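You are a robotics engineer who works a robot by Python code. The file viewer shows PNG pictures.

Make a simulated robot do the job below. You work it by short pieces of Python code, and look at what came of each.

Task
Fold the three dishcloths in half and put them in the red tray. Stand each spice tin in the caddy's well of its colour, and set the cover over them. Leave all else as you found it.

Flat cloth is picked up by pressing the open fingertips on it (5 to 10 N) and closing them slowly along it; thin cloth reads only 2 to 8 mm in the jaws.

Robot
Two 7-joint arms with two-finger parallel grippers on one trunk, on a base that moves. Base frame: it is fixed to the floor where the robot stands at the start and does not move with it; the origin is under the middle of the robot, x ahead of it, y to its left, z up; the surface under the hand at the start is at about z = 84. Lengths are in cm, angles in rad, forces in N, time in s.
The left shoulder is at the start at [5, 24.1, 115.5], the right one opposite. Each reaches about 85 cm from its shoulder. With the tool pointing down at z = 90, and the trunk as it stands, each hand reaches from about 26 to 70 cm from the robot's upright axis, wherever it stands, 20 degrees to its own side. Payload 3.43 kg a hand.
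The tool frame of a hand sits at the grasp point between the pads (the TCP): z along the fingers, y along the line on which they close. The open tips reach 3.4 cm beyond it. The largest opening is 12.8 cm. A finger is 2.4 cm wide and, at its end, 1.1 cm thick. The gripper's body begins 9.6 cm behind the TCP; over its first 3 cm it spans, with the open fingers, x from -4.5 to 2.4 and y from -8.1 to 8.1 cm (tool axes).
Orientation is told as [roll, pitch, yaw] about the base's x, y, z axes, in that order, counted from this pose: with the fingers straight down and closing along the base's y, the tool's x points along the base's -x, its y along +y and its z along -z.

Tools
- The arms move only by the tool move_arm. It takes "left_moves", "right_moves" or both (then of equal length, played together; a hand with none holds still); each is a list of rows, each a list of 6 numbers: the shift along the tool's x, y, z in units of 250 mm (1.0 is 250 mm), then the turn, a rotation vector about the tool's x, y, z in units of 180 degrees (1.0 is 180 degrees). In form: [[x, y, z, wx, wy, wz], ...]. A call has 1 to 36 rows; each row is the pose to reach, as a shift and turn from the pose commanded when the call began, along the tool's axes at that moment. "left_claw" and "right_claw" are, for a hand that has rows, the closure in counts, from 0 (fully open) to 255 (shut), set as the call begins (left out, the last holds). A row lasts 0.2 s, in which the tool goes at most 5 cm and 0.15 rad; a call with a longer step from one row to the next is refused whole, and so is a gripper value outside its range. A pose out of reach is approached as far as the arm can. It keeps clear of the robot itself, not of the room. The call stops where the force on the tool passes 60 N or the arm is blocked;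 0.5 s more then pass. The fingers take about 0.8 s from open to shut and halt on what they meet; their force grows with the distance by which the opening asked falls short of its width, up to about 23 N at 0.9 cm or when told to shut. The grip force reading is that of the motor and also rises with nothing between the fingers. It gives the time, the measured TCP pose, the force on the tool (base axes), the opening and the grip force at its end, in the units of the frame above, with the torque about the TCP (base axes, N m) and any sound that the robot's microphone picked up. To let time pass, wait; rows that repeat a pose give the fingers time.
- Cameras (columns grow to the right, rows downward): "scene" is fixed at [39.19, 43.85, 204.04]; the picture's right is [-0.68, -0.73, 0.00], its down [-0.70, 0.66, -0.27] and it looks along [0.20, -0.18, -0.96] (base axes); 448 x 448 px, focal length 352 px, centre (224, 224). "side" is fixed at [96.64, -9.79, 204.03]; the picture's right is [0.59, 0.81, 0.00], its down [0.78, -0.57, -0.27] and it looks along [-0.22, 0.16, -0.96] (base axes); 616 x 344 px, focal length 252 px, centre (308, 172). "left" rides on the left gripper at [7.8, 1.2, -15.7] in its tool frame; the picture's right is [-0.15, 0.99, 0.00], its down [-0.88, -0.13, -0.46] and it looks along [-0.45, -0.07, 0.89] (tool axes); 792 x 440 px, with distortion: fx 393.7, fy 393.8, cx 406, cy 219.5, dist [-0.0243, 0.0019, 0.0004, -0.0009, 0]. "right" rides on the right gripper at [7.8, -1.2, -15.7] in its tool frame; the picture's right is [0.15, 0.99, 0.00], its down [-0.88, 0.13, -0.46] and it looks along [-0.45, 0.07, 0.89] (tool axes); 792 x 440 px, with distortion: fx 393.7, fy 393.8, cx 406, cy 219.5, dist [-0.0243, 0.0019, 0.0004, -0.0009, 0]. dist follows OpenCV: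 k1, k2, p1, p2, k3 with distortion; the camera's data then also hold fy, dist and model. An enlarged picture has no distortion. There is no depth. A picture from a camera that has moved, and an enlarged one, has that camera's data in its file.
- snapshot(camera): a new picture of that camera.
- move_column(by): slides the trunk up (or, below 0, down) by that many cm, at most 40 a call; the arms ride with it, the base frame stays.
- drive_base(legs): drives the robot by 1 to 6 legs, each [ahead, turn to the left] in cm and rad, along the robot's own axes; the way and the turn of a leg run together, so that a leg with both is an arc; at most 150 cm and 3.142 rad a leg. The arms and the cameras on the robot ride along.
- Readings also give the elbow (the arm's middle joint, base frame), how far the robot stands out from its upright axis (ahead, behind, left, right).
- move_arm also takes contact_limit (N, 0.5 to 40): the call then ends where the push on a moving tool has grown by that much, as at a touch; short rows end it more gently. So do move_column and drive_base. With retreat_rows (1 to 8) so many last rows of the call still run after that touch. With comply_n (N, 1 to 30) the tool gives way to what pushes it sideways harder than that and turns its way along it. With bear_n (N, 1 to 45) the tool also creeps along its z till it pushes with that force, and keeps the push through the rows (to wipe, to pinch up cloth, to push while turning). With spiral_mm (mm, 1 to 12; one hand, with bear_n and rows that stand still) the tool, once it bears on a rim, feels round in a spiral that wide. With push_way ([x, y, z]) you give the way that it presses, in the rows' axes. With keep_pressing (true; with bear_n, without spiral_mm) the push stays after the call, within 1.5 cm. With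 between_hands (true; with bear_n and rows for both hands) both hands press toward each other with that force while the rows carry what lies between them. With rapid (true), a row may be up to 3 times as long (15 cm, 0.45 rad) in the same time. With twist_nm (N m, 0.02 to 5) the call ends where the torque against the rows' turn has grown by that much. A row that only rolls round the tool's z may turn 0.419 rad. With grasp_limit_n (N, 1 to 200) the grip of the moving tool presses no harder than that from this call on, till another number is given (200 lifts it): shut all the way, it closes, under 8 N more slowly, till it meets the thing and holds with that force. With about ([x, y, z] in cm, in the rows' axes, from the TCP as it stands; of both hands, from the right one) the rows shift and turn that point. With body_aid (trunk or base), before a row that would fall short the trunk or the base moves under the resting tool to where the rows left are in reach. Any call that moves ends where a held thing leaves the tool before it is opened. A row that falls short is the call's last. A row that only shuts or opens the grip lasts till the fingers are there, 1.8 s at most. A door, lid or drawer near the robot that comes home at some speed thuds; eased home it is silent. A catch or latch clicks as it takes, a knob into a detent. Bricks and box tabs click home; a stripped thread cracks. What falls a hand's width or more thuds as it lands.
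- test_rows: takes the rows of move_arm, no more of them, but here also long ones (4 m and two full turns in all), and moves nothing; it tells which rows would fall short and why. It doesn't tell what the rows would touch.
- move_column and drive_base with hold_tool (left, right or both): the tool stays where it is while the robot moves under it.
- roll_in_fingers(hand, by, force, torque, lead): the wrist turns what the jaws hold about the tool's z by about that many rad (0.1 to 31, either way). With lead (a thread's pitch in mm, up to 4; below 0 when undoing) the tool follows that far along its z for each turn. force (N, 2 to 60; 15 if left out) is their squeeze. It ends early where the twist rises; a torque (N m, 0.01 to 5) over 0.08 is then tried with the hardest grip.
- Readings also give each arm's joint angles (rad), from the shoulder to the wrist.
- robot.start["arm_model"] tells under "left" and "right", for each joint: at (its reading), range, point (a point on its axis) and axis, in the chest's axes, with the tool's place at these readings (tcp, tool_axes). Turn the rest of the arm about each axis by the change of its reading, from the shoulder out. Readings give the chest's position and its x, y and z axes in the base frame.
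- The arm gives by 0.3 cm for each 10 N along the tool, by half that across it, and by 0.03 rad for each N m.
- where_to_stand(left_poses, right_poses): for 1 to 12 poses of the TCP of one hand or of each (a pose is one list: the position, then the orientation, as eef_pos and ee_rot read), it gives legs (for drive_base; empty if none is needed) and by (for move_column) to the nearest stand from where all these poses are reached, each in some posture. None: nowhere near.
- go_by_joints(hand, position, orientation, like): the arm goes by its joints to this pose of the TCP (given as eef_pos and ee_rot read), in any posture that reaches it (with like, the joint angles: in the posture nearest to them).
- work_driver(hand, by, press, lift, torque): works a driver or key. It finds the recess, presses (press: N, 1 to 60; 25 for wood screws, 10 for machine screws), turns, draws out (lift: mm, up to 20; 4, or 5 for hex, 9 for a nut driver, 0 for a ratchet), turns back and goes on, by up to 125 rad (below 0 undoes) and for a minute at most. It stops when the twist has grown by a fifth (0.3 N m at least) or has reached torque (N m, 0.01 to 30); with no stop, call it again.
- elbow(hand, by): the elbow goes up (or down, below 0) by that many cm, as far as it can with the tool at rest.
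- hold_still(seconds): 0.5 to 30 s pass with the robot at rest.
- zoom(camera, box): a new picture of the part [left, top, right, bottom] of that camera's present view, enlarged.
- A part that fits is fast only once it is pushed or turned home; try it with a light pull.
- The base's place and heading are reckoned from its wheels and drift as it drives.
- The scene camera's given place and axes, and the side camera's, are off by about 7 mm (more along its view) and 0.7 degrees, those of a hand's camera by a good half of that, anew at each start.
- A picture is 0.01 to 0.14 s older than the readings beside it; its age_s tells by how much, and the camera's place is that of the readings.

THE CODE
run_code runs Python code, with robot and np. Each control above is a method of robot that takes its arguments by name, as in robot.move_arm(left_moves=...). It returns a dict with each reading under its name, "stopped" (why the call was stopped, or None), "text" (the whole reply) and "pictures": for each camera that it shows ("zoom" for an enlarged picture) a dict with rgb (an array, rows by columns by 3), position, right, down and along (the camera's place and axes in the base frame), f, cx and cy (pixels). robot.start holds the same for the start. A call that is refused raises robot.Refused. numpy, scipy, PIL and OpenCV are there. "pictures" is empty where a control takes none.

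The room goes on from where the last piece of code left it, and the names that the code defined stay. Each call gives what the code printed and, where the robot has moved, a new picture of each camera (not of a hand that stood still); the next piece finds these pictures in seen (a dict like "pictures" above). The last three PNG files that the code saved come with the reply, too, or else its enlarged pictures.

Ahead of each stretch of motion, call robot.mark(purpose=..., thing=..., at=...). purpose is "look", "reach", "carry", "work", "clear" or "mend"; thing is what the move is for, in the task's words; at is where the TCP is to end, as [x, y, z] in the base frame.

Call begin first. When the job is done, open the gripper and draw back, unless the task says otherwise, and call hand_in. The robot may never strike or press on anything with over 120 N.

Request:
begin()

```text
The code runs in /workdir/runs/start0.
t: 0.0
left_eef_pos: [33.09, 17.13, 102.76]
left_ee_rot: [0.0, 0.002, 0.002]
left_force: [0.0, 0.0, 0.0]
left_ft_torque: [0.0, 0.0, 0.0]
left_width: 12.82
left_grip_force: 0.2
left_joint angles: [1.878, 0.848, -1.501, 2.211, -1.225, 1.686, -1.751]
left_elbow: [25.9, 46.0, 122.2]
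right_eef_pos: [39.77, -18.98, 102.94]
right_ee_rot: [0.0, 0.0, -0.002]
right_force: [0.0, 0.0, 0.0]
right_ft_torque: [0.0, 0.0, 0.0]
right_width: 12.82
right_grip_force: 0.0
right_joint angles: [1.862, 0.827, -1.55, 1.979, -1.295, 1.705, -1.967]
right_elbow: [26.5, -45.6, 122.0]
trunk travel left (down, up): [-32.6, 7.5]
robot x, y, heading: [0.4, -0.4, 0.002]
stands out: [44.0, 28.0, 52.0, 52.0]
chest position: [-0.0, -0.0, 115.45]
chest axes: [[1.0, 0.0, 0.0], [0.0, 1.0, 0.0], [0.0, 0.0, 1.0]]
at 0 s; pictures: scene, right, left, side
```

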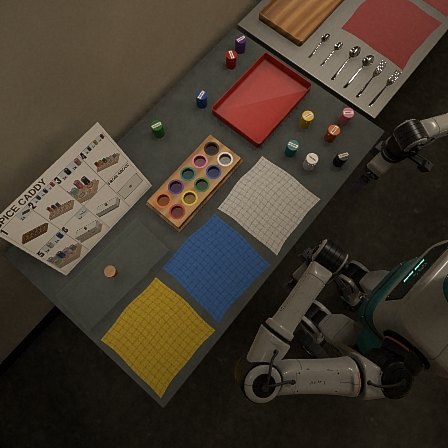

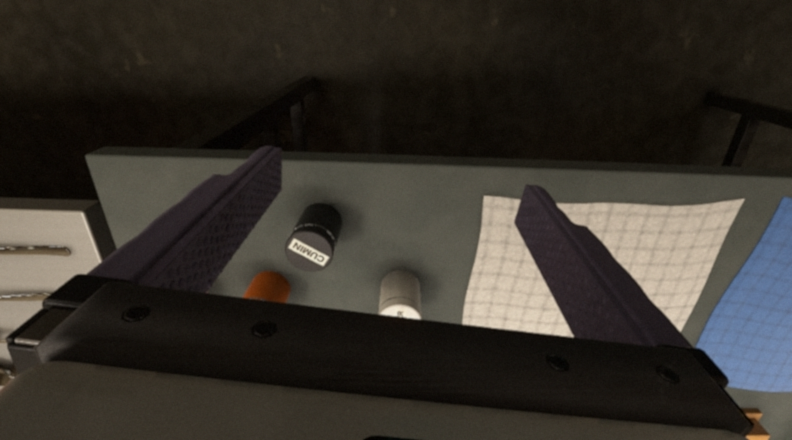

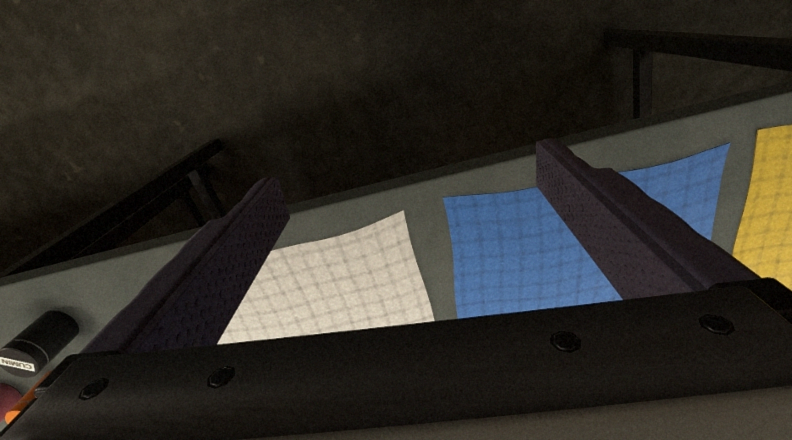

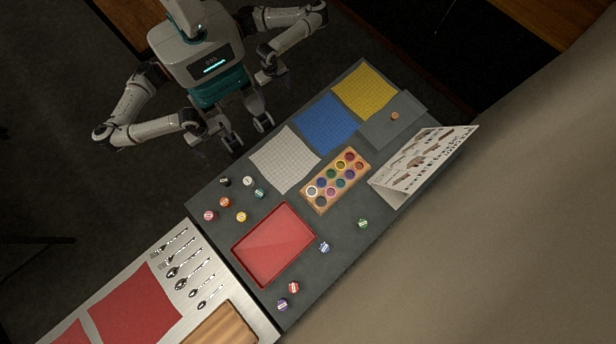

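```python
import os
from PIL import Image
print(robot.start.keys())
for k,v in robot.start['pictures'].items():
    print(k,{a:(b if a!='rgb' else b.shape) for a,b in v.items()})
print(robot.start['arm_model'])
r=robot.zoom(camera='scene',box=[0,110,160,280])
print(r['text'])
r2=robot.zoom(camera='scene',box=[130,120,260,250])
r3=robot.zoom(camera='side',box=[350,100,490,220])
```

```text
dict_keys(['stopped', 'text', 't', 'left_eef_pos', 'left_ee_rot', 'left_force', 'left_ft_torque', 'left_width', 'left_grip_force', 'left_joint angles', 'left_elbow', 'right_eef_pos', 'right_ee_rot', 'right_force', 'right_ft_torque', 'right_width', 'right_grip_force', 'right_joint angles', 'right_elbow', 'trunk travel left (down, up)', 'robot x, y, heading', 'stands out', 'chest position', 'chest axes', 'pictures', 'arm_model'])
scene {'position': array([ 39.19,  43.85, 204.04]), 'right': array([-0.6826, -0.7308,  0.    ]), 'down': array([-0.7035,  0.6571, -0.2706]), 'along': array([ 0.1977, -0.1847, -0.9627]), 'f': 351.8, 'cx': 224.0, 'cy': 224.0, 'age_s': 0.068, 'rgb': (448, 448, 3)}
right {'position': array([ 32.08, -20.07, 118.61]), 'right': array([-1.453e-01,  9.893e-01,  4.000e-04]), 'down': array([0.8799, 0.129 , 0.4572]), 'along': array([ 0.4523,  0.0667, -0.8894]), 'f': 393.7, 'cx': 406.0, 'cy': 219.5, 'fy': 393.8, 'dist': array([-0.0243,  0.0019,  0.0004, -0.0009,  0.    ]), 'model': 'radial', 'age_s': 0.03, 'rgb': (440, 792, 3)}
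left {'position': array([ 25.37,  18.29, 118.55]), 'right': array([ 1.445e-01,  9.895e-01, -4.000e-04]), 'down': array([ 0.8809, -0.1285,  0.4554]), 'along': array([ 0.4506, -0.0661, -0.8903]), 'f': 393.7, 'cx': 406.0, 'cy': 219.5, 'fy': 393.8, 'dist': array([-0.0243,  0.0019,  0.0004, -0.0009,  0.    ]), 'model': 'radial', 'age_s': 0.036, 'rgb': (440, 792, 3)}
side {'position': array([ 96.64,  -9.79, 204.03]), 'right': array([0.5887, 0.8084, 0.    ]), 'down': array([ 0.7785, -0.567 , -0.2692]), 'along': array([-0.2176,  0.1584, -0.9631]), 'f': 252.5, 'cx': 308.0, 'cy': 172.0, 'age_s': 0.089, 'rgb': (344, 616, 3)}
{'left': {'at': [1.87745, 0.84788, -1.50081, 2.21098, -1.2254, 1.68616, -1.74969], 'range': [[-1.15192, 2.96706], [-0.40143, 2.56563], [-2.56563, 2.56563], [0.03491, 2.51327], [-2.86234, 2.86234], [-2.00713, 2.00713], [-3.00197, 3.00197]], 'point': [[5.0, 17.68, 0.0], [5.0, 24.12, 0.0], [10.87, 31.09, 1.86], [25.93, 46.04, 6.77], [29.49, 37.08, 8.55], [33.12, 17.14, 10.9], [33.12, 17.14, 5.4]], 'axis': [[0.0, -1.0, 0.0], [-0.3018, 0.0, 0.9534], [-0.6307, -0.7499, -0.1997], [0.3511, -0.0463, -0.9352], [-0.1784, 0.9772, -0.1153], [0.9838, 0.1794, -0.0016], [0.0016, 0.0005, 1.0]], 'slides': [False, False, False, False, False, False, False], 'tcp': [33.09, 17.13, -12.7], 'tool_axes': [[-1.0, -0.0014, 0.0016], [-0.0014, 1.0, -0.0005], [-0.0016, -0.0005, -1.0]]}, 'right': {'at': [1.86262, 0.82729, -1.55055, 1.9792, -1.29416, 1.70536, -1.96716], 'range': [[-1.15192, 2.96706], [-0.40143, 2.56563], [-2.56563, 2.56563], [0.03491, 2.51327], [-2.86234, 2.86234], [-2.00713, 2.00713], [-3.00197, 3.00197]], 'point': [[5.0, -17.67, 0.0], [5.0, -24.11, 0.0], [11.03, -30.96, 1.81], [26.49, -45.58, 6.5], [31.93, -37.62, 8.34], [39.76, -18.99, 11.08], [39.76, -18.99, 5.58]], 'axis':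 [[0.0, -1.0, 0.0], [0.2878, 0.0, -0.9577], [0.6483, -0.7361, 0.1948], [-0.3019, -0.0137, 0.9532], [0.384, 0.9135, 0.1347], [-0.9219, 0.3875, 0.0], [0.0002, 0.0005, -1.0]], 'slides': [False, False, False, False, False, False, False], 'tcp': [39.76, -18.98, -12.52], 'tool_axes': [[-1.0, 0.0015, -0.0002], [0.0015, 1.0, 0.0005], [0.0002, 0.0005, -1.0]]}}
2.64 times; it has an f, cx and cy of its own
at 0 s; pictures: 002_zoom.png, 003_zoom.png, 004_zoom.png
```

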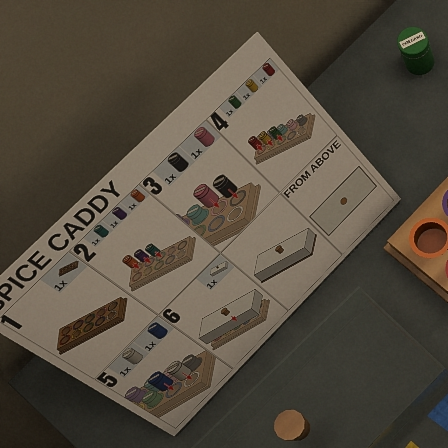

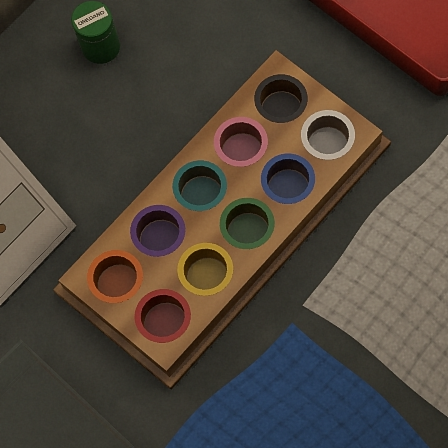

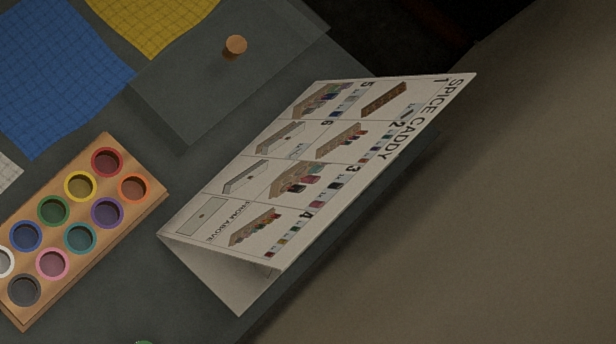

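```python
import cv2
def zs(cam,box,name=None,scale=2):
    r=robot.zoom(camera=cam,box=box)
    p=r['pictures']['zoom']
    if name:
        im=Image.fromarray(p['rgb']); im=im.resize((int(im.width*scale),int(im.height*scale)),Image.LANCZOS); im.save(name)
    return p
Z={}
Z['c1']=zs('scene',[20,165,95,240],'a1.png')
Z['c2']=zs('scene',[60,125,135,200],'a2.png')
Z['c3']=zs('scene',[30,190,130,290],'a3.png')
```

```text
at 0 s; pictures: a1.png, a2.png, a3.png
```

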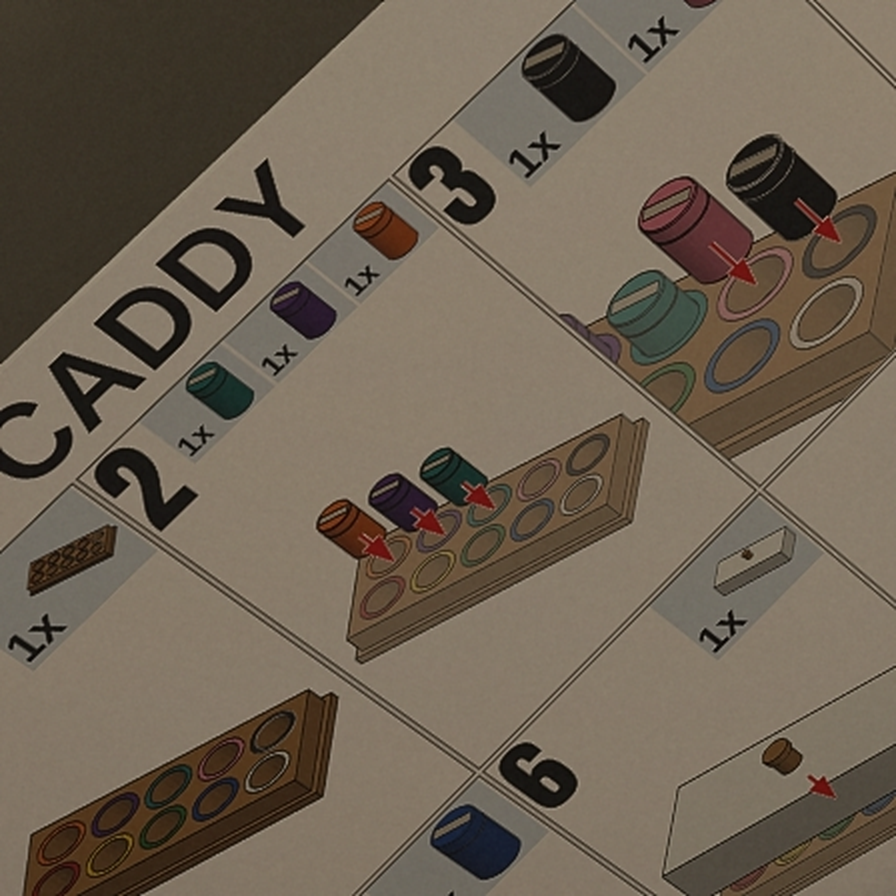

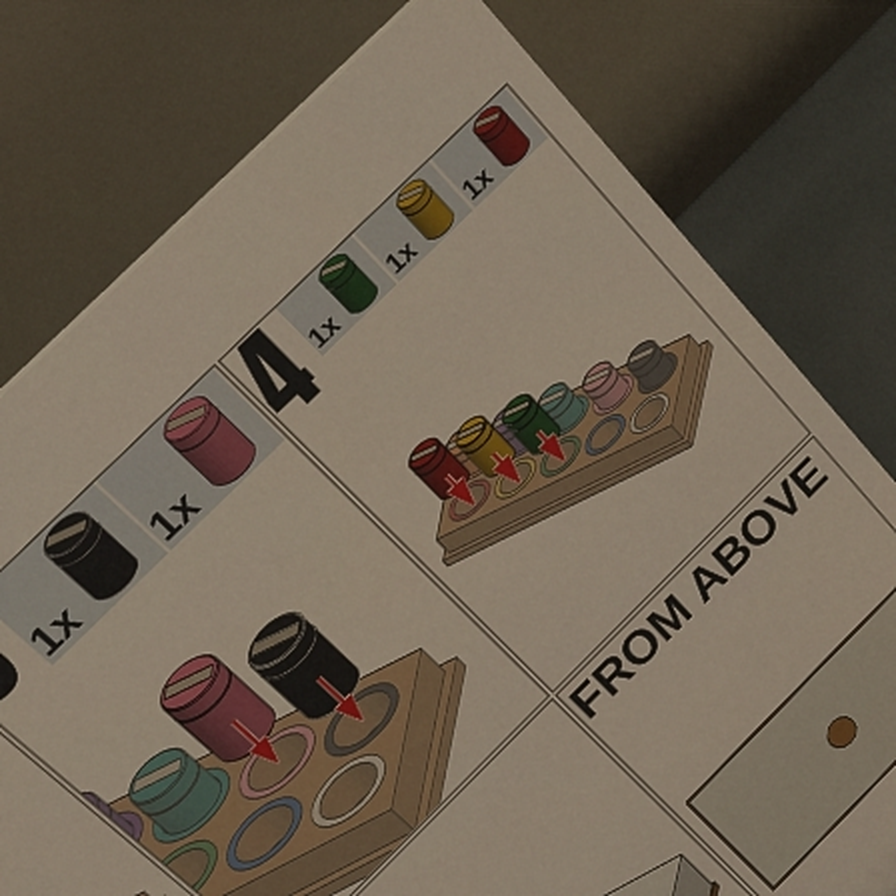

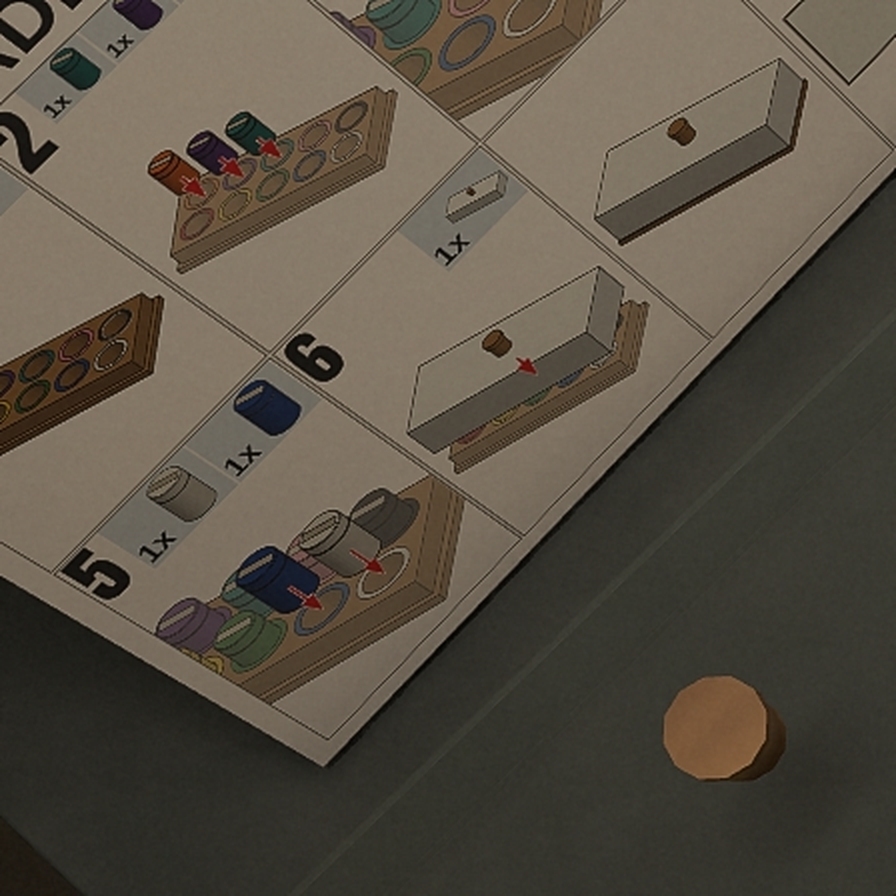

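```python
Z['t1']=zs('scene',[275,95,365,185],'a1.png')
Z['t2']=zs('scene',[140,25,320,150],'a2.png')
Z['cov']=zs('scene',[40,205,180,345],'a3.png')
```

```text
at 0 s; pictures: a1.png, a2.png, a3.png
```

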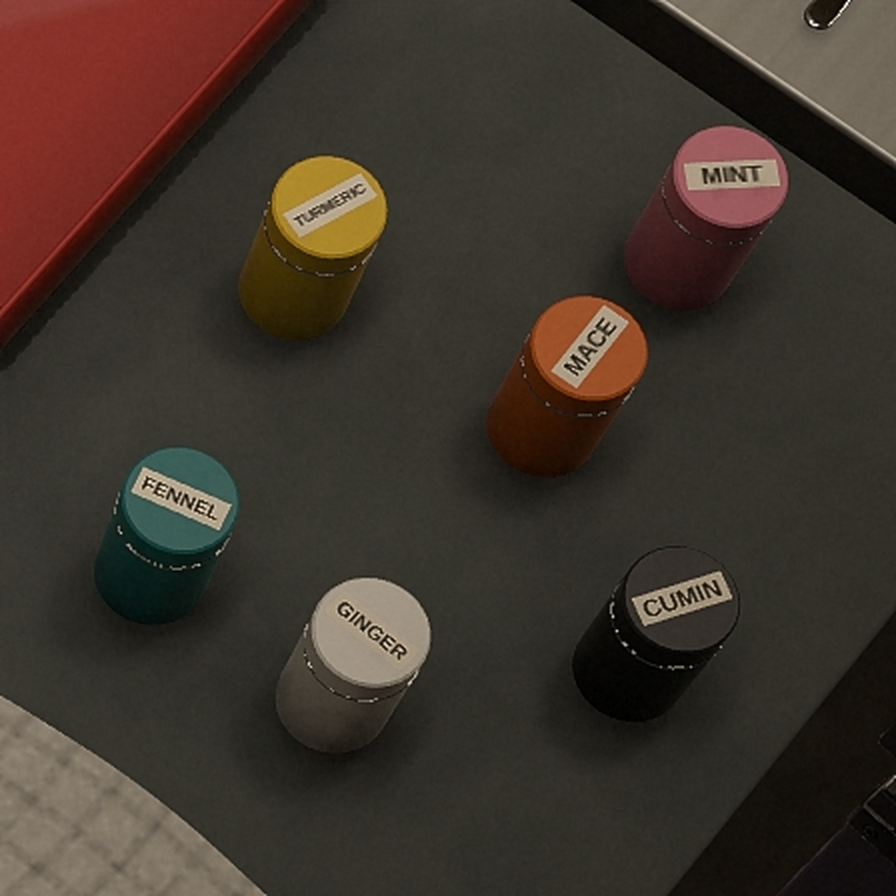

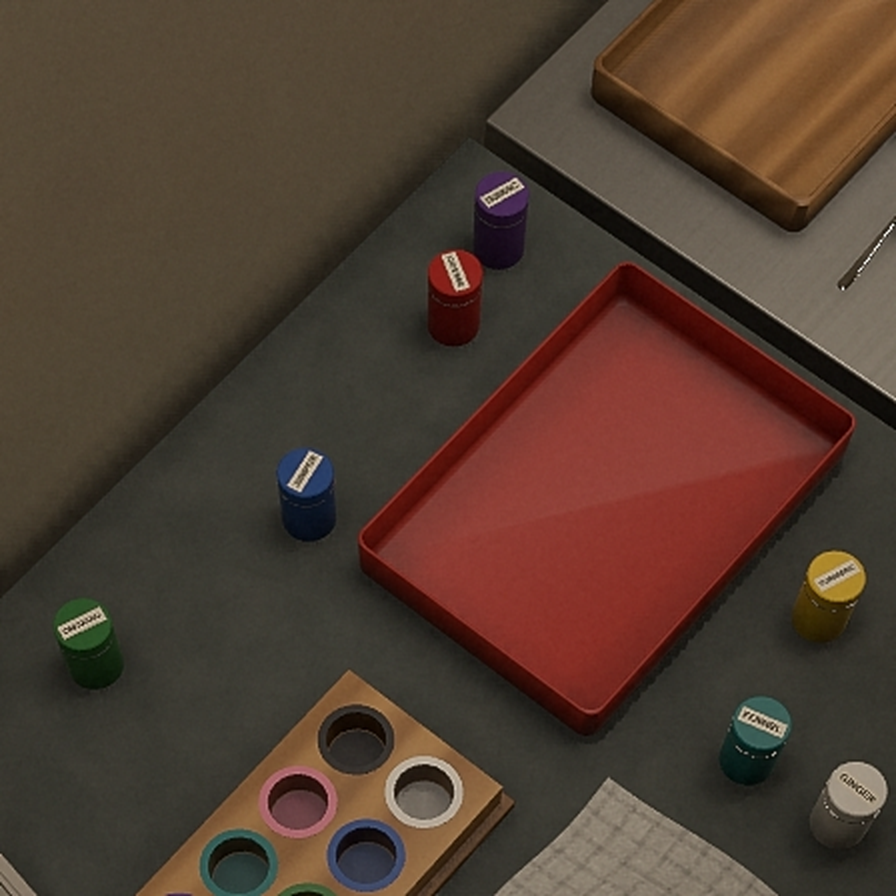

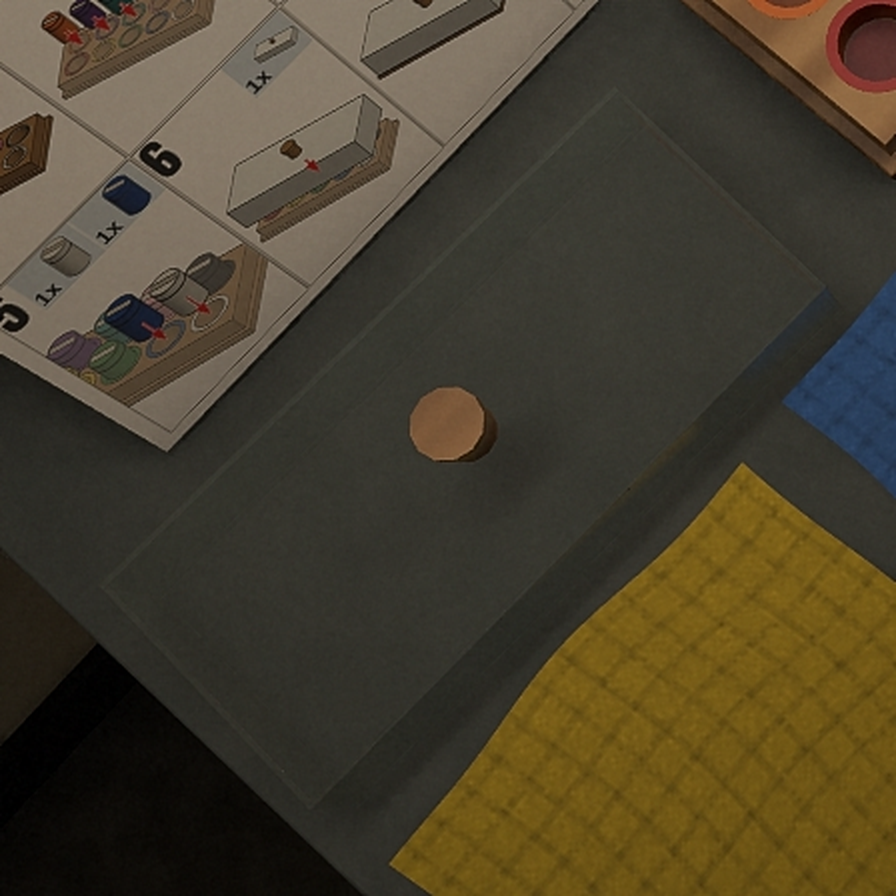

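```python
from scipy.spatial.transform import Rotation as Rot
from scipy.optimize import least_squares
from PIL import ImageDraw
def proj(p,P):
    P=np.atleast_2d(np.asarray(P,float)); d=P-p['position']
    x=d@p['right']; y=d@p['down']; z=d@p['along']
    x=x/z;y=y/z
    if 'dist' in p and p.get('dist') is not None:
        k1,k2,p1,p2,k3=p['dist']; r2=x*x+y*y; s=1+k1*r2+k2*r2*r2+k3*r2**3
        x,y=x*s+2*p1*x*y+p2*(r2+2*x*x), y*s+p1*(r2+2*y*y)+2*p2*x*y
    return np.stack([p['cx']+p['f']*x,p['cy']+p.get('fy',p['f'])*y],-1)
def ray(p,uv):
    uv=np.atleast_2d(np.asarray(uv,float))
    x=(uv[:,0]-p['cx'])/p['f']; y=(uv[:,1]-p['cy'])/p.get('fy',p['f'])
    if 'dist' in p and p.get('dist') is not None:
        q=cv2.undistortPoints(np.stack([x,y],-1)[:,None,:],np.eye(3),np.array(p['dist']))[:,0]
        x,y=q[:,0],q[:,1]
    d=x[:,None]*p['right']+y[:,None]*p['down']+p['along']
    return d/np.linalg.norm(d,axis=1,keepdims=True)
def onz(p,uv,z):
    d=ray(p,uv); t=(z-p['position'][2])/d[:,2]
    return np.squeeze(p['position']+t[:,None]*d)
def tri(obs):
    A=np.zeros((3,3));b=np.zeros(3)
    for p,uv in obs:
        d=ray(p,uv)[0]; M=np.eye(3)-np.outer(d,d); A+=M;b+=M@p['position']
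    X=np.linalg.solve(A,b)
    return X,[round(float(np.linalg.norm(np.cross(X-p['position'],ray(p,uv)[0]))),2) for p,uv in obs]
def ortho(ps,z,xr,yr,s=8,grid=5,gain=1.0):
    # picture: up=+x, left=+y
    if isinstance(ps,dict): ps=[ps]
    H=int((xr[1]-xr[0])*s);W=int((yr[1]-yr[0])*s)
    X,Y=np.meshgrid(xr[1]-(np.arange(H)+.5)/s,yr[1]-(np.arange(W)+.5)/s,indexing='ij')
    P=np.stack([X.ravel(),Y.ravel(),np.full(X.size,z)],-1)
    out=np.zeros((H,W,3),np.uint8)
    for p in ps:
        uv=proj(p,P).reshape(H,W,2).astype(np.float32)
        im=cv2.remap(p['rgb'],uv[...,0]-.5,uv[...,1]-.5,cv2.INTER_CUBIC)
        m=(uv[...,0]>1)&(uv[...,1]>1)&(uv[...,0]<p['rgb'].shape[1]-1)&(uv[...,1]<p['rgb'].shape[0]-1)&(((P-p['position'])@p['along']).reshape(H,W)>0)
        out[m]=im[m]
    out=np.clip(out.astype(float)*gain,0,255).astype(np.uint8)
    im=Image.fromarray(out)
    if grid:
        d=ImageDraw.Draw(im,'RGBA')
        for x in np.arange(np.ceil(xr[0]/grid)*grid,xr[1],grid):
            v=(xr[1]-x)*s; d.line([(0,v),(W,v)],fill=(255,255,255,50)); d.text((2,v-10),f'{x:g}',fill=(255,255,0,255))
        for y in np.arange(np.ceil(yr[0]/grid)*grid,yr[1],grid):
            u=(yr[1]-y)*s; d.line([(u,0),(u,H)],fill=(255,255,255,50)); d.text((u+2,2),f'{y:g}',fill=(0,255,255,255))
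    return im
def tiles(cam,box,n=(3,3)):
    l,t,r,b=box; w=(r-l)/n[0];h=(b-t)/n[1]; out=[]
    for i in range(n[0]):
        for j in range(n[1]):
            out.append(robot.zoom(camera=cam,box=[int(l+i*w)-3 if l+i*w>3 else 0,int(t+j*h)-3 if t+j*h>3 else 0,min(int(l+(i+1)*w)+3,448 if cam=='scene' else 616),min(int(t+(j+1)*h)+3,448 if cam=='scene' else 344)])['pictures']['zoom'])
    return out
S0=robot.start['pictures']
TS=tiles('scene',[0,0,448,420],(4,4))
TD=tiles('side',[170,40,490,344],(3,4))
print({k:v for k,v in TS[0].items() if k!='rgb'},TS[0]['rgb'].shape)
ortho([S0['scene']]+TS,84,(30,120),(-60,90),s=9,gain=1.4).save('a1.png')
ortho([S0['side']]+TD,84,(30,120),(-60,90),s=9,gain=1.4).save('a2.png')
```

```text
{'position': array([ 39.19,  43.85, 204.04]), 'right': array([-0.6826, -0.7308,  0.    ]), 'down': array([-0.7035,  0.6571, -0.2706]), 'along': array([ 0.1977, -0.1847, -0.9627]), 'f': 1370.6, 'cx': 872.6, 'cy': 872.6, 'age_s': 0.068} (448, 448, 3)
at 0 s; pictures: a1.png, a2.png
```

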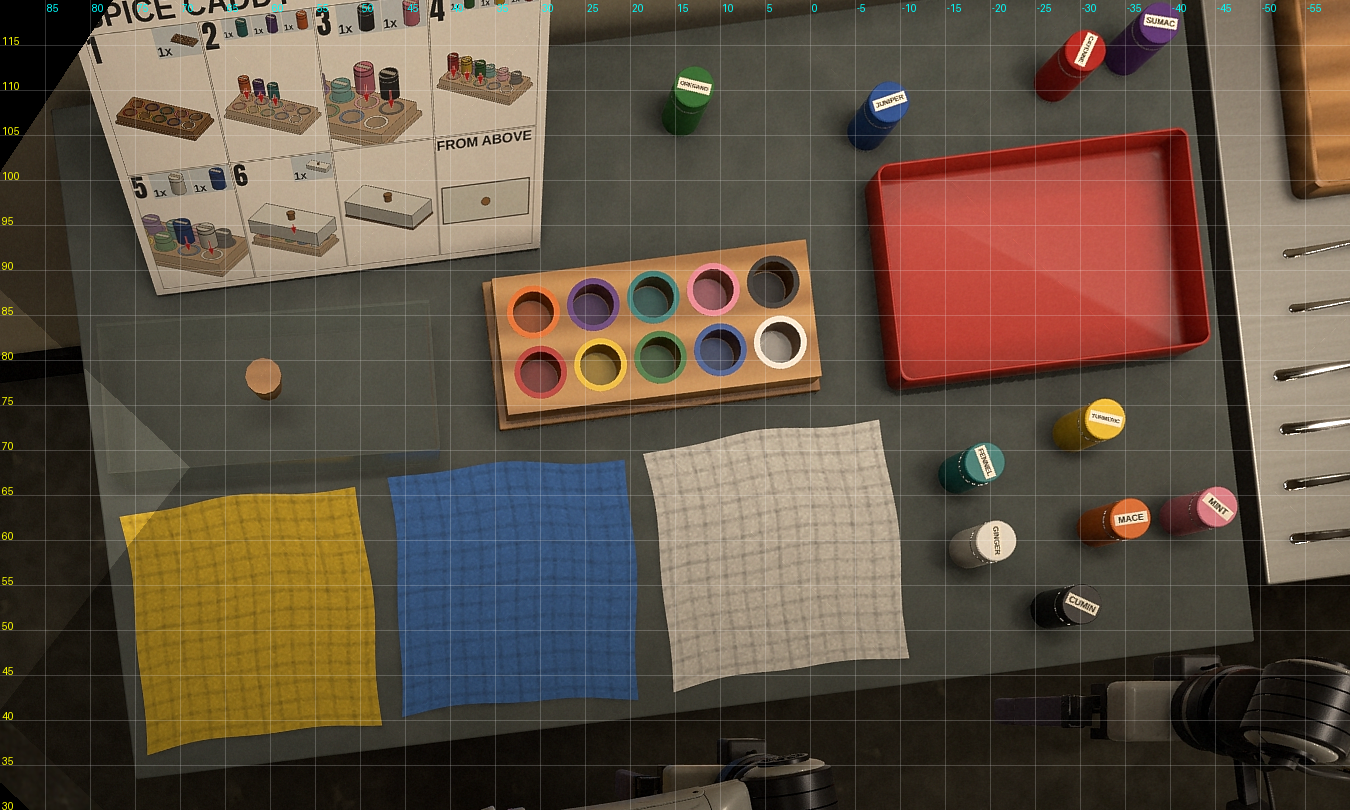

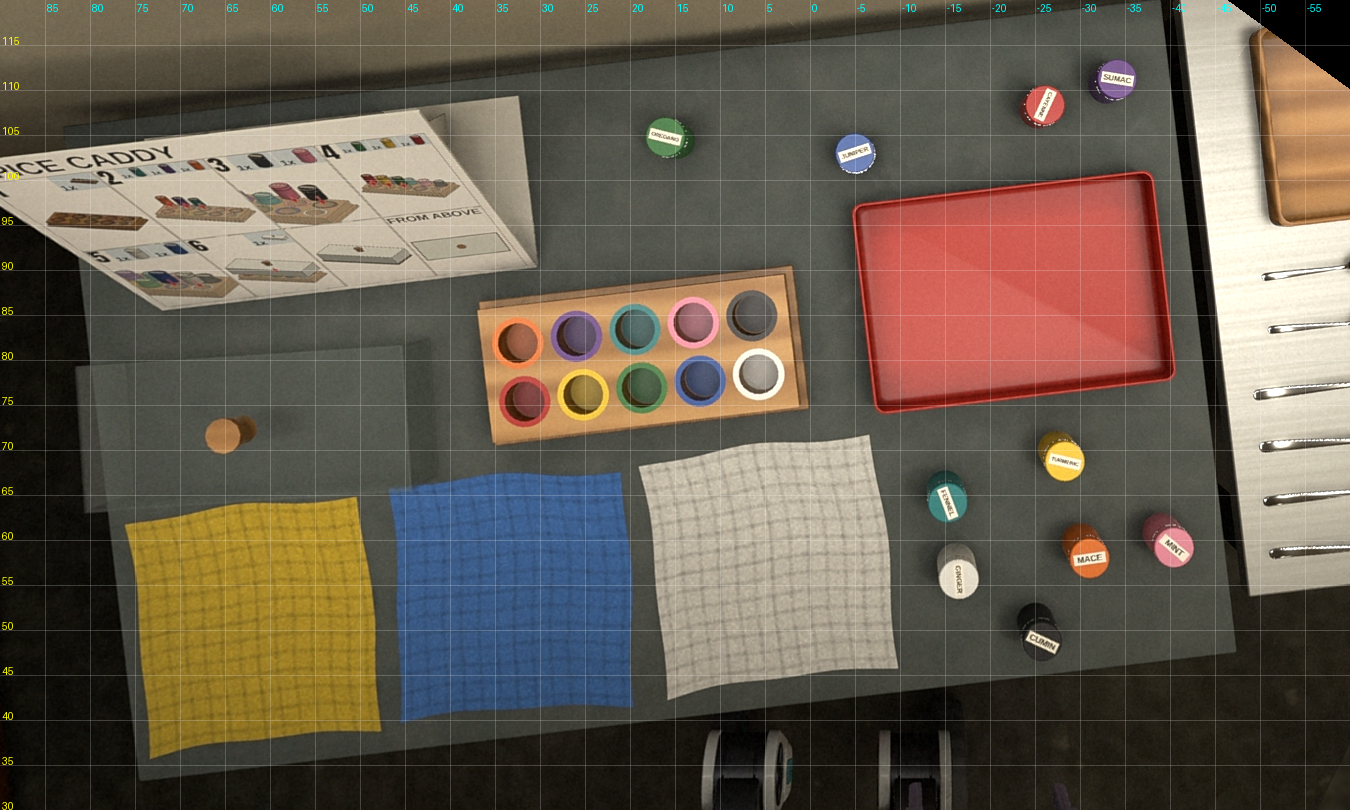

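```python
Z['rb']=zs('side',[130,0,330,170],'a1.png',2)
Z['rb2']=zs('scene',[268,200,448,420],'a2.png',2)
for uv in [(315,80),(200,150),(710,98),(790,125)]:
    print('R',uv,onz(S0['right'],uv,3).round(1))
for uv in [(218,142),(0,280),(610,35),(790,55)]:
    print('L',uv,onz(S0['left'],uv,3).round(1))
a=np.vstack([S0['right']['rgb'],S0['left']['rgb']]).astype(float)
Image.fromarray((255*(a/255)**0.5).astype(np.uint8)).resize((1188,1320)).save('a3.png')
```

```text
R (315, 80) [ 51.1 -43.    3. ]
R (200, 150) [ 76.4 -76.9   3. ]
R (710, 98) [38.9 70.   3. ]
R (790, 125) [42.4 98.4  3. ]
L (218, 142) [ 49.7 -42.5   3. ]
L (0, 280) [  87.  -141.2    3. ]
L (610, 35) [36.7 72.   3. ]
L (790, 55) [ 48.4 122.9   3. ]
at 0 s; pictures: a1.png, a2.png, a3.png
```

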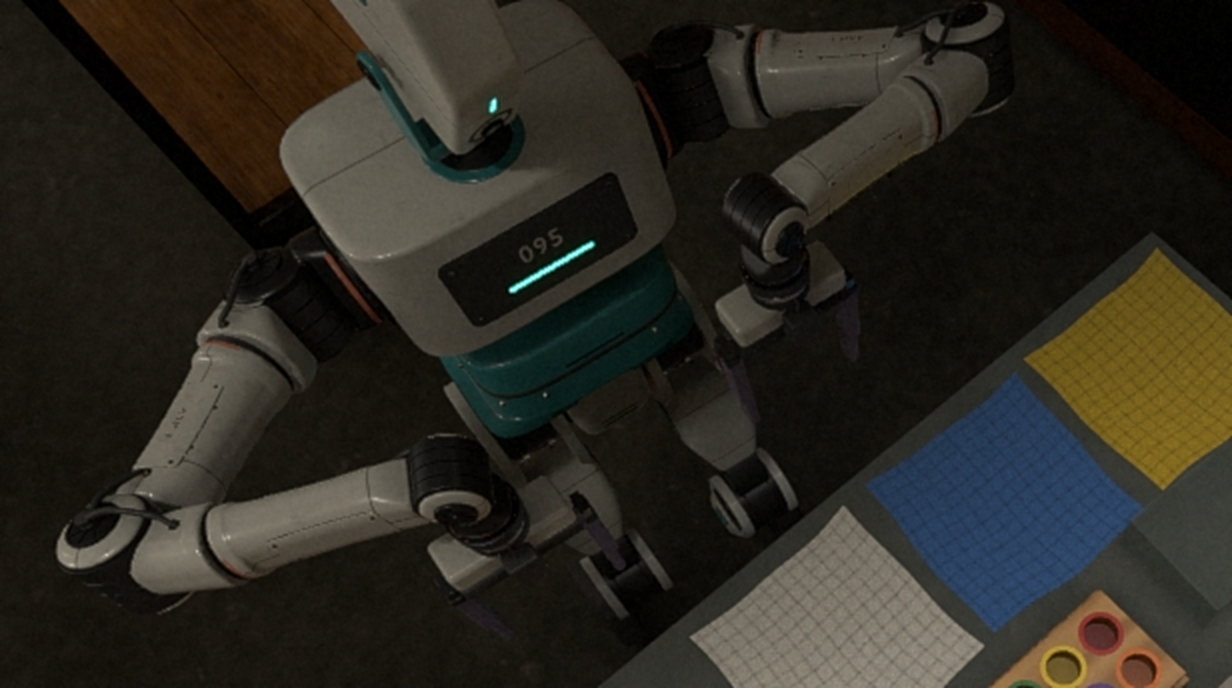

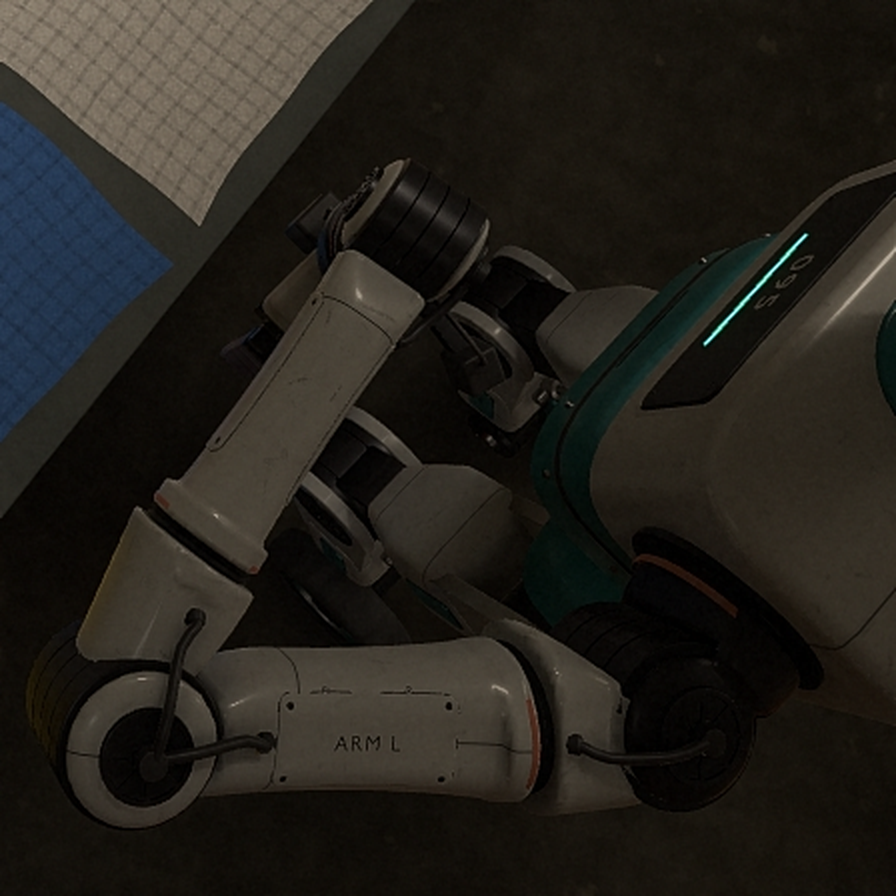

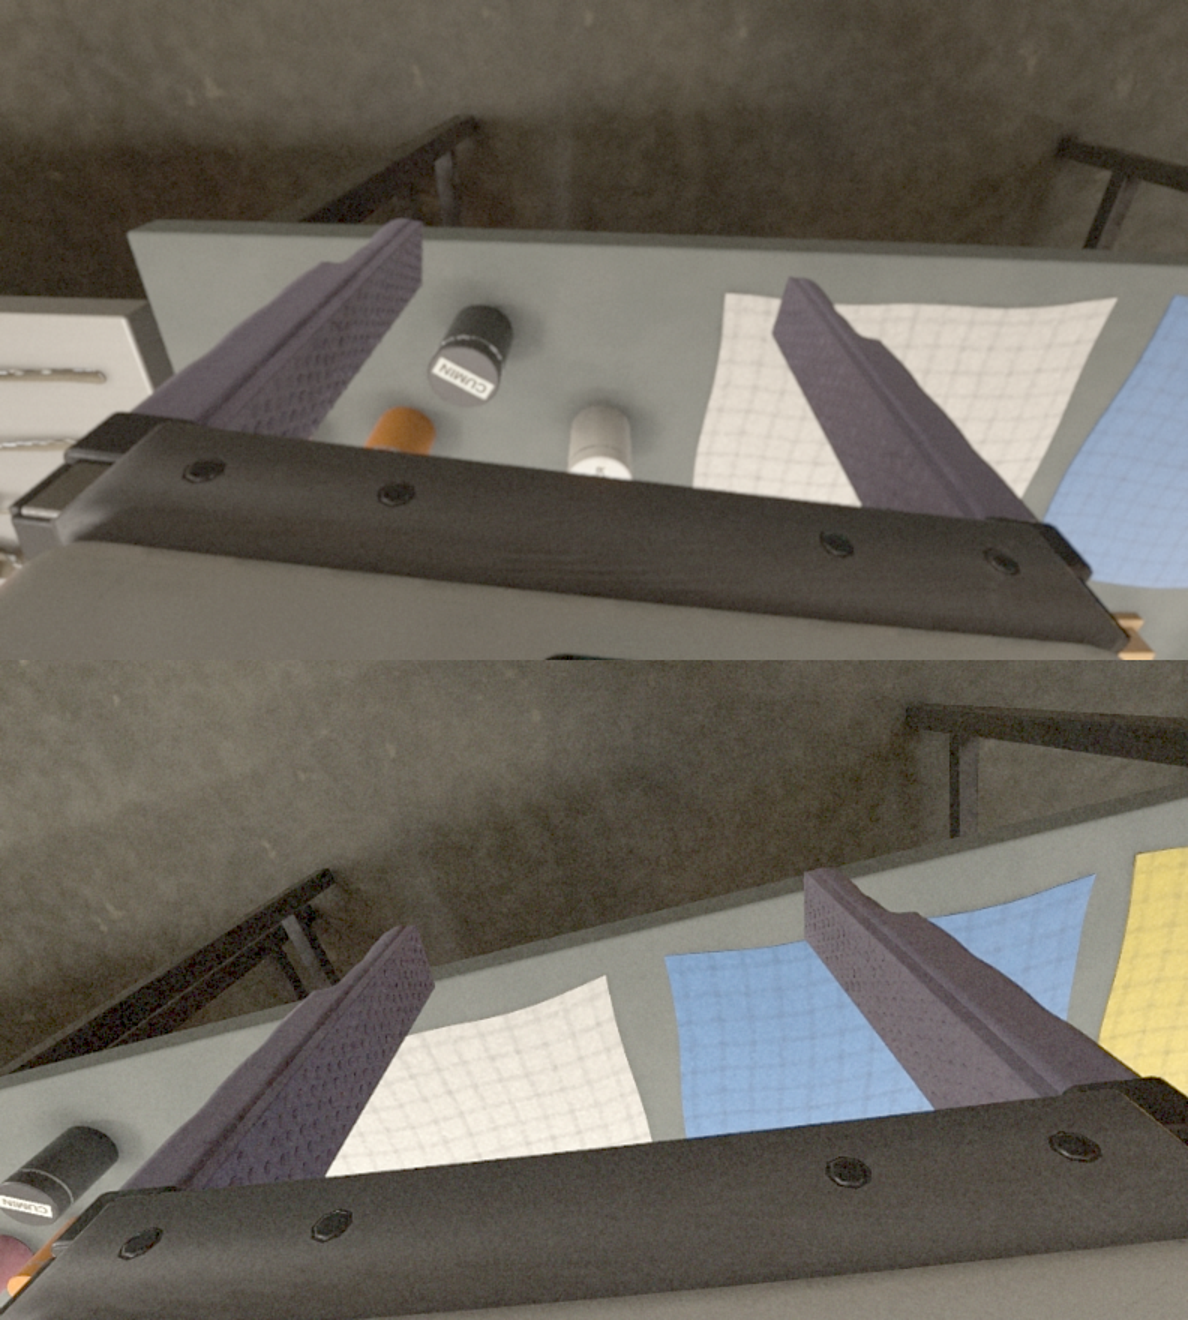

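```python
def T2(k1,u1,k2,u2,s1=2,s2=2):
    X,e=tri([(Z[k1],np.array(u1)/s1),(Z[k2],np.array(u2)/s2)]); return X.round(1),e
print('screw R',T2('rb',(545,395),'rb2',(705,262)))
print('screw L',T2('rb',(655,328),'rb2',(570,405)))
print('led R',T2('rb',(512,290),'rb2',(806,235)))
print('led L',T2('rb',(592,245),'rb2',(706,343)))
print('knee L',T2('rb',(755,500),'rb2',(345,455)))
print('knee R',T2('rb',(632,580),'rb2',(500,295)))
# cloth corners from ortho views
def o2w(u,v): return np.array([120-v/9,90-u/9,84])
cs={'y_nl':((147,755),(150,759)),'y_nr':((382,725),(381,731)),'y_fl':((120,517),(125,525)),'y_fr':((355,487),(357,497)),
'b_nl':((403,717),(401,722)),'b_nr':((638,699),(632,707)),'b_fl':((388,478),(390,489)),'b_fr':((625,460),(621,472)),
'w_nl':((674,692),(667,700)),'w_nr':((909,658),(898,668)),'w_fl':((643,454),(639,466)),'w_fr':((879,420),(870,435))}
for k,(a,b) in cs.items():
    X,e=tri([(S0['scene'],proj(S0['scene'],o2w(*a))[0]),(S0['side'],proj(S0['side'],o2w(*b))[0])]); print(k,X.round(1),e)
for k,(a,b) in {'w_nl':((744,199),(404,210)),'b_nr':((784,198),(444,197))}.items():
    print(k,tri([(S0['right'],a),(S0['left'],b)]))
for z in (83.5,84,84.5,85):
    print(z,onz(S0['right'],[(744,199),(784,198),(483,196),(86,154)],z).round(1).tolist(),onz(S0['left'],[(404,210),(444,197),(730,142),(757,129)],z).round(1).tolist())
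```

```text
screw R (array([14.9, -7.6, 96.4]), [0.28, 0.28])
screw L (array([14.9,  7.9, 96.5]), [0.22, 0.22])
led R (array([ 15.9,  -4.7, 114.6]), [0.47, 0.47])
led L (array([ 15.7,   4.9, 114.1]), [0.37, 0.37])
knee L (array([16.2, 12.4, 47.1]), [0.3, 0.3])
knee R (array([ 16.5, -12.1,  47.7]), [0.08, 0.08])
y_nl [35.9 73.4 84.2] [0.27, 0.27]
y_nr [39.3 47.4 84.8] [0.19, 0.19]
y_fl [62.1 76.1 84.6] [0.48, 0.48]
y_fr [65.3 50.2 85.1] [0.45, 0.45]
b_nl [40.2 45.1 84.8] [0.11, 0.11]
b_nr [42.2 19.4 85.6] [0.06, 0.06]
b_fl [66.3 46.5 85.2] [0.49, 0.49]
b_fr [68.2 20.7 85.9] [0.29, 0.29]
w_nl [43.  15.5 85.8] [0.02, 0.02]
w_nr [46.8 -9.8 86.4] [0.06, 0.06]
w_fl [68.9 18.7 85.9] [0.29, 0.29]
w_fr [72.4 -6.6 86.8] [0.2, 0.2]
w_nl (array([42.52804751, 15.65748016, 83.20714088]), [0.32, 0.32])
b_nr (array([41.77642578, 19.76995613, 83.13872706]), [0.37, 0.37])
83.5 [[42.8, 15.5, 83.5], [42.0, 19.6, 83.5], [46.3, -10.4, 83.5], [47.4, -48.1, 83.5]] [[42.0, 15.6, 83.5], [41.2, 19.7, 83.5], [39.5, 46.5, 83.5], [38.5, 48.7, 83.5]]
84 [[42.6, 15.0, 84.0], [41.9, 19.0, 84.0], [46.1, -10.5, 84.0], [47.2, -47.7, 84.0]] [[41.8, 15.7, 84.0], [41.0, 19.7, 84.0], [39.3, 46.1, 84.0], [38.4, 48.3, 84.0]]
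84.5 [[42.5, 14.5, 84.5], [41.8, 18.5, 84.5], [45.9, -10.7, 84.5], [47.0, -47.3, 84.5]] [[41.6, 15.7, 84.5], [40.8, 19.7, 84.5], [39.1, 45.7, 84.5], [38.2, 47.9, 84.5]]
85 [[42.3, 14.0, 85.0], [41.6, 17.9, 85.0], [45.7, -10.8, 85.0], [46.8, -46.9, 85.0]] [[41.3, 15.8, 85.0], [40.5, 19.6, 85.0], [38.9, 45.3, 85.0], [38.0, 47.4, 85.0]]
at 0 s; pictures: none, as the robot has not moved
```

```python
from scipy.ndimage import map_coordinates, gaussian_filter1d
def zoom_at(cam,base,P,half):
    uv=proj(base,P)[0]; h,w=base['rgb'].shape[:2]
    asp=w/h
    hx=half*max(asp,1); hy=half
    l=int(round(uv[0]-hx));t=int(round(uv[1]-hy));r=int(round(uv[0]+hx));b=int(round(uv[1]+hy))
    if l<0: r-=l;l=0
    if t<0: b-=t;t=0
    if r>w: l-=r-w;r=w
    if b>h: t-=b-h;b=h
    return robot.zoom(camera=cam,box=[l,t,r,b])['pictures']['zoom']
def samp(p,P):
    uv=proj(p,P.reshape(-1,3))
    im=p['rgb'].astype(np.float32)
    out=np.stack([map_coordinates(im[...,c],[uv[:,1]-.5,uv[:,0]-.5],order=1,mode='nearest') for c in range(3)],-1)
    return out.reshape(P.shape[:-1]+(3,))
def fitcirc(p,c,r,win=(0.5,0.3,0.15),angs=None,fixr=False,n=90):
    c=np.array(c,float)
    th=np.linspace(0,2*np.pi,n,endpoint=False) if angs is None else np.asarray(angs)
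    for w in win:
        rr=np.arange(r-w,r+w,0.01)
        P=c+np.stack([np.cos(th)[:,None]*rr,np.sin(th)[:,None]*rr,0*th[:,None]*rr],-1)
        v=np.sqrt(samp(p,P)); g=np.linalg.norm(gaussian_filter1d(v,3,axis=1,order=1,mode='nearest'),axis=-1)
        i=g.argmax(1); Q=P[np.arange(len(th)),i]
        f=lambda x:np.hypot(Q[:,0]-x[0],Q[:,1]-x[1])-(r if fixr else x[2])
        s=least_squares(f,[c[0],c[1],r],loss='cauchy',f_scale=0.03)
        c[:2]=s.x[:2]
        if not fixr: r=s.x[2]
    return c,r,float(np.median(np.abs(s.fun))),Q
def crop_ov(p,c,r,half=4,s=30,Q=None,gain=1.5):
    im=ortho(p,c[2],(c[0]-half,c[0]+half),(c[1]-half,c[1]+half),s=s,grid=0,gain=gain)
    d=ImageDraw.Draw(im)
    rs=r if isinstance(r,(list,tuple)) else [r]
    for r in rs:
        for a in np.linspace(0,2*np.pi,36,endpoint=False):
            x=half*s+r*s*np.cos(a);y=half*s+r*s*np.sin(a); d.point((x,y),fill=(0,255,0)); d.point((x+1,y),fill=(0,255,0))
    return im
def sheet(ims,nc):
    w,h=ims[0].size; nr=(len(ims)+nc-1)//nc
    o=Image.new('RGB',(w*nc,h*nr))
    for i,m in enumerate(ims): o.paste(m,((i%nc)*w,(i//nc)*h))
    return o
tin_uv={'green':((694,87),(666,138)),'blue':((889,102),(855,154)),'red':((1085,50),(1045,106)),'purple':((1160,22),(1117,79)),
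'yellow':((1105,419),(1065,461)),'teal':((985,463),(948,502)),'white':((996,540),(959,579)),'orange':((1130,519),(1089,558)),'pink':((1217,507),(1174,547)),'black':((1080,604),(1042,641))}
well_uv={'orange':((533,312),(518,342)),'purple':((593,304),(576,335)),'teal':((653,296),(635,329)),'pink':((713,289),(693,322)),'black':((773,281),(751,315)),
'red':((540,372),(524,401)),'yellow':((600,364),(583,394)),'green':((660,357),(641,387)),'blue':((720,349),(700,381)),'white':((780,342),(758,374))}
OBS={}; ims=[]; ZZ={}
for kind,D,z,r0 in (('tin',tin_uv,90.5,2.03),('well',well_uv,88,2.8)):
    for k,(a,b) in D.items():
        for cam,q in (('scene',a),('side',b)):
            c=onz(S0[cam],proj(S0[cam],o2w(*q)),z)
            p=zoom_at(cam,S0[cam],c,37 if cam=='scene' else 28); ZZ[kind,k,cam]=p
            c,r,e,Q=fitcirc(p,c,r0,win=(0.25,0.15,0.1))
            OBS[kind,k,cam]=proj(S0[cam],c)[0]
            print(kind,k,cam,c.round(2),round(r,3),round(e,3))
            ims.append(crop_ov(p,c,r,half=3.6,s=30))
sheet(ims[:20],5).save('a1.png');sheet(ims[20:],5).save('a2.png')
```

```text
tin green scene [106.49  14.56  90.5 ] 2.137 0.014
tin green side [104.33  14.66  90.5 ] 1.997 0.012
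tin blue scene [104.92  -5.94  90.5 ] 2.142 0.01
tin blue side [102.57  -5.33  90.5 ] 2.093 0.019
tin red scene [110.31 -26.57  90.5 ] 2.151 0.011
tin red side [107.7  -25.25  90.5 ] 1.987 0.007
tin purple scene [113.23 -34.4   90.5 ] 2.146 0.011
tin purple side [110.42 -32.83  90.5 ] 1.982 0.009
tin yellow scene [ 71.59 -28.62  90.5 ] 2.137 0.01
tin yellow side [ 70.25 -27.33  90.5 ] 2.069 0.01
tin teal scene [ 67.05 -16.04  90.5 ] 2.035 0.01
tin teal side [ 65.89 -15.04  90.5 ] 2.018 0.011
tin white scene [ 58.78 -17.18  90.5 ] 2.129 0.009
tin white side [ 57.88 -16.19  90.5 ] 2.079 0.01
tin orange scene [ 61.12 -31.27  90.5 ] 2.133 0.01
tin orange side [ 60.08 -29.93  90.5 ] 2.065 0.011
tin pink scene [ 62.34 -40.4   90.5 ] 2.13 0.01
tin pink side [ 61.21 -38.81  90.5 ] 2.068 0.01
tin black scene [ 52.12 -26.21  90.5 ] 2.015 0.01
tin black side [ 51.25 -24.99  90.5 ] 2.037 0.021
well orange scene [83.79 31.17 88.  ] 2.839 0.01
well orange side [82.35 31.05 88.  ] 2.762 0.01
well purple scene [84.59 24.74 88.  ] 2.838 0.01
well purple side [83.09 24.75 88.  ] 2.751 0.009
well teal scene [85.39 18.29 88.  ] 2.833 0.01
well teal side [83.84 18.47 88.  ] 2.744 0.01
well pink scene [86.21 11.85 88.  ] 2.846 0.01
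well pink side [84.56 12.19 88.  ] 2.764 0.01
well black scene [87.    5.41 88.  ] 2.839 0.01
well black side [85.29  5.91 88.  ] 2.749 0.01
well red scene [77.32 30.38 88.  ] 2.833 0.009
well red side [76.08 30.3  88.  ] 2.751 0.01
well yellow scene [78.14 23.95 88.  ] 2.839 0.01
well yellow side [76.8  24.02 88.  ] 2.769 0.01
well green scene [78.93 17.52 88.  ] 2.835 0.01
well green side [77.57 17.73 88.  ] 2.749 0.009
well blue scene [79.73 11.09 88.  ] 2.835 0.01
well blue side [78.3  11.45 88.  ] 2.744 0.01
well white scene [80.54  4.64 88.  ] 2.848 0.01
well white side [79.01  5.18 88.  ] 2.774 0.009
at 0 s; pictures: a1.png, a2.png
```

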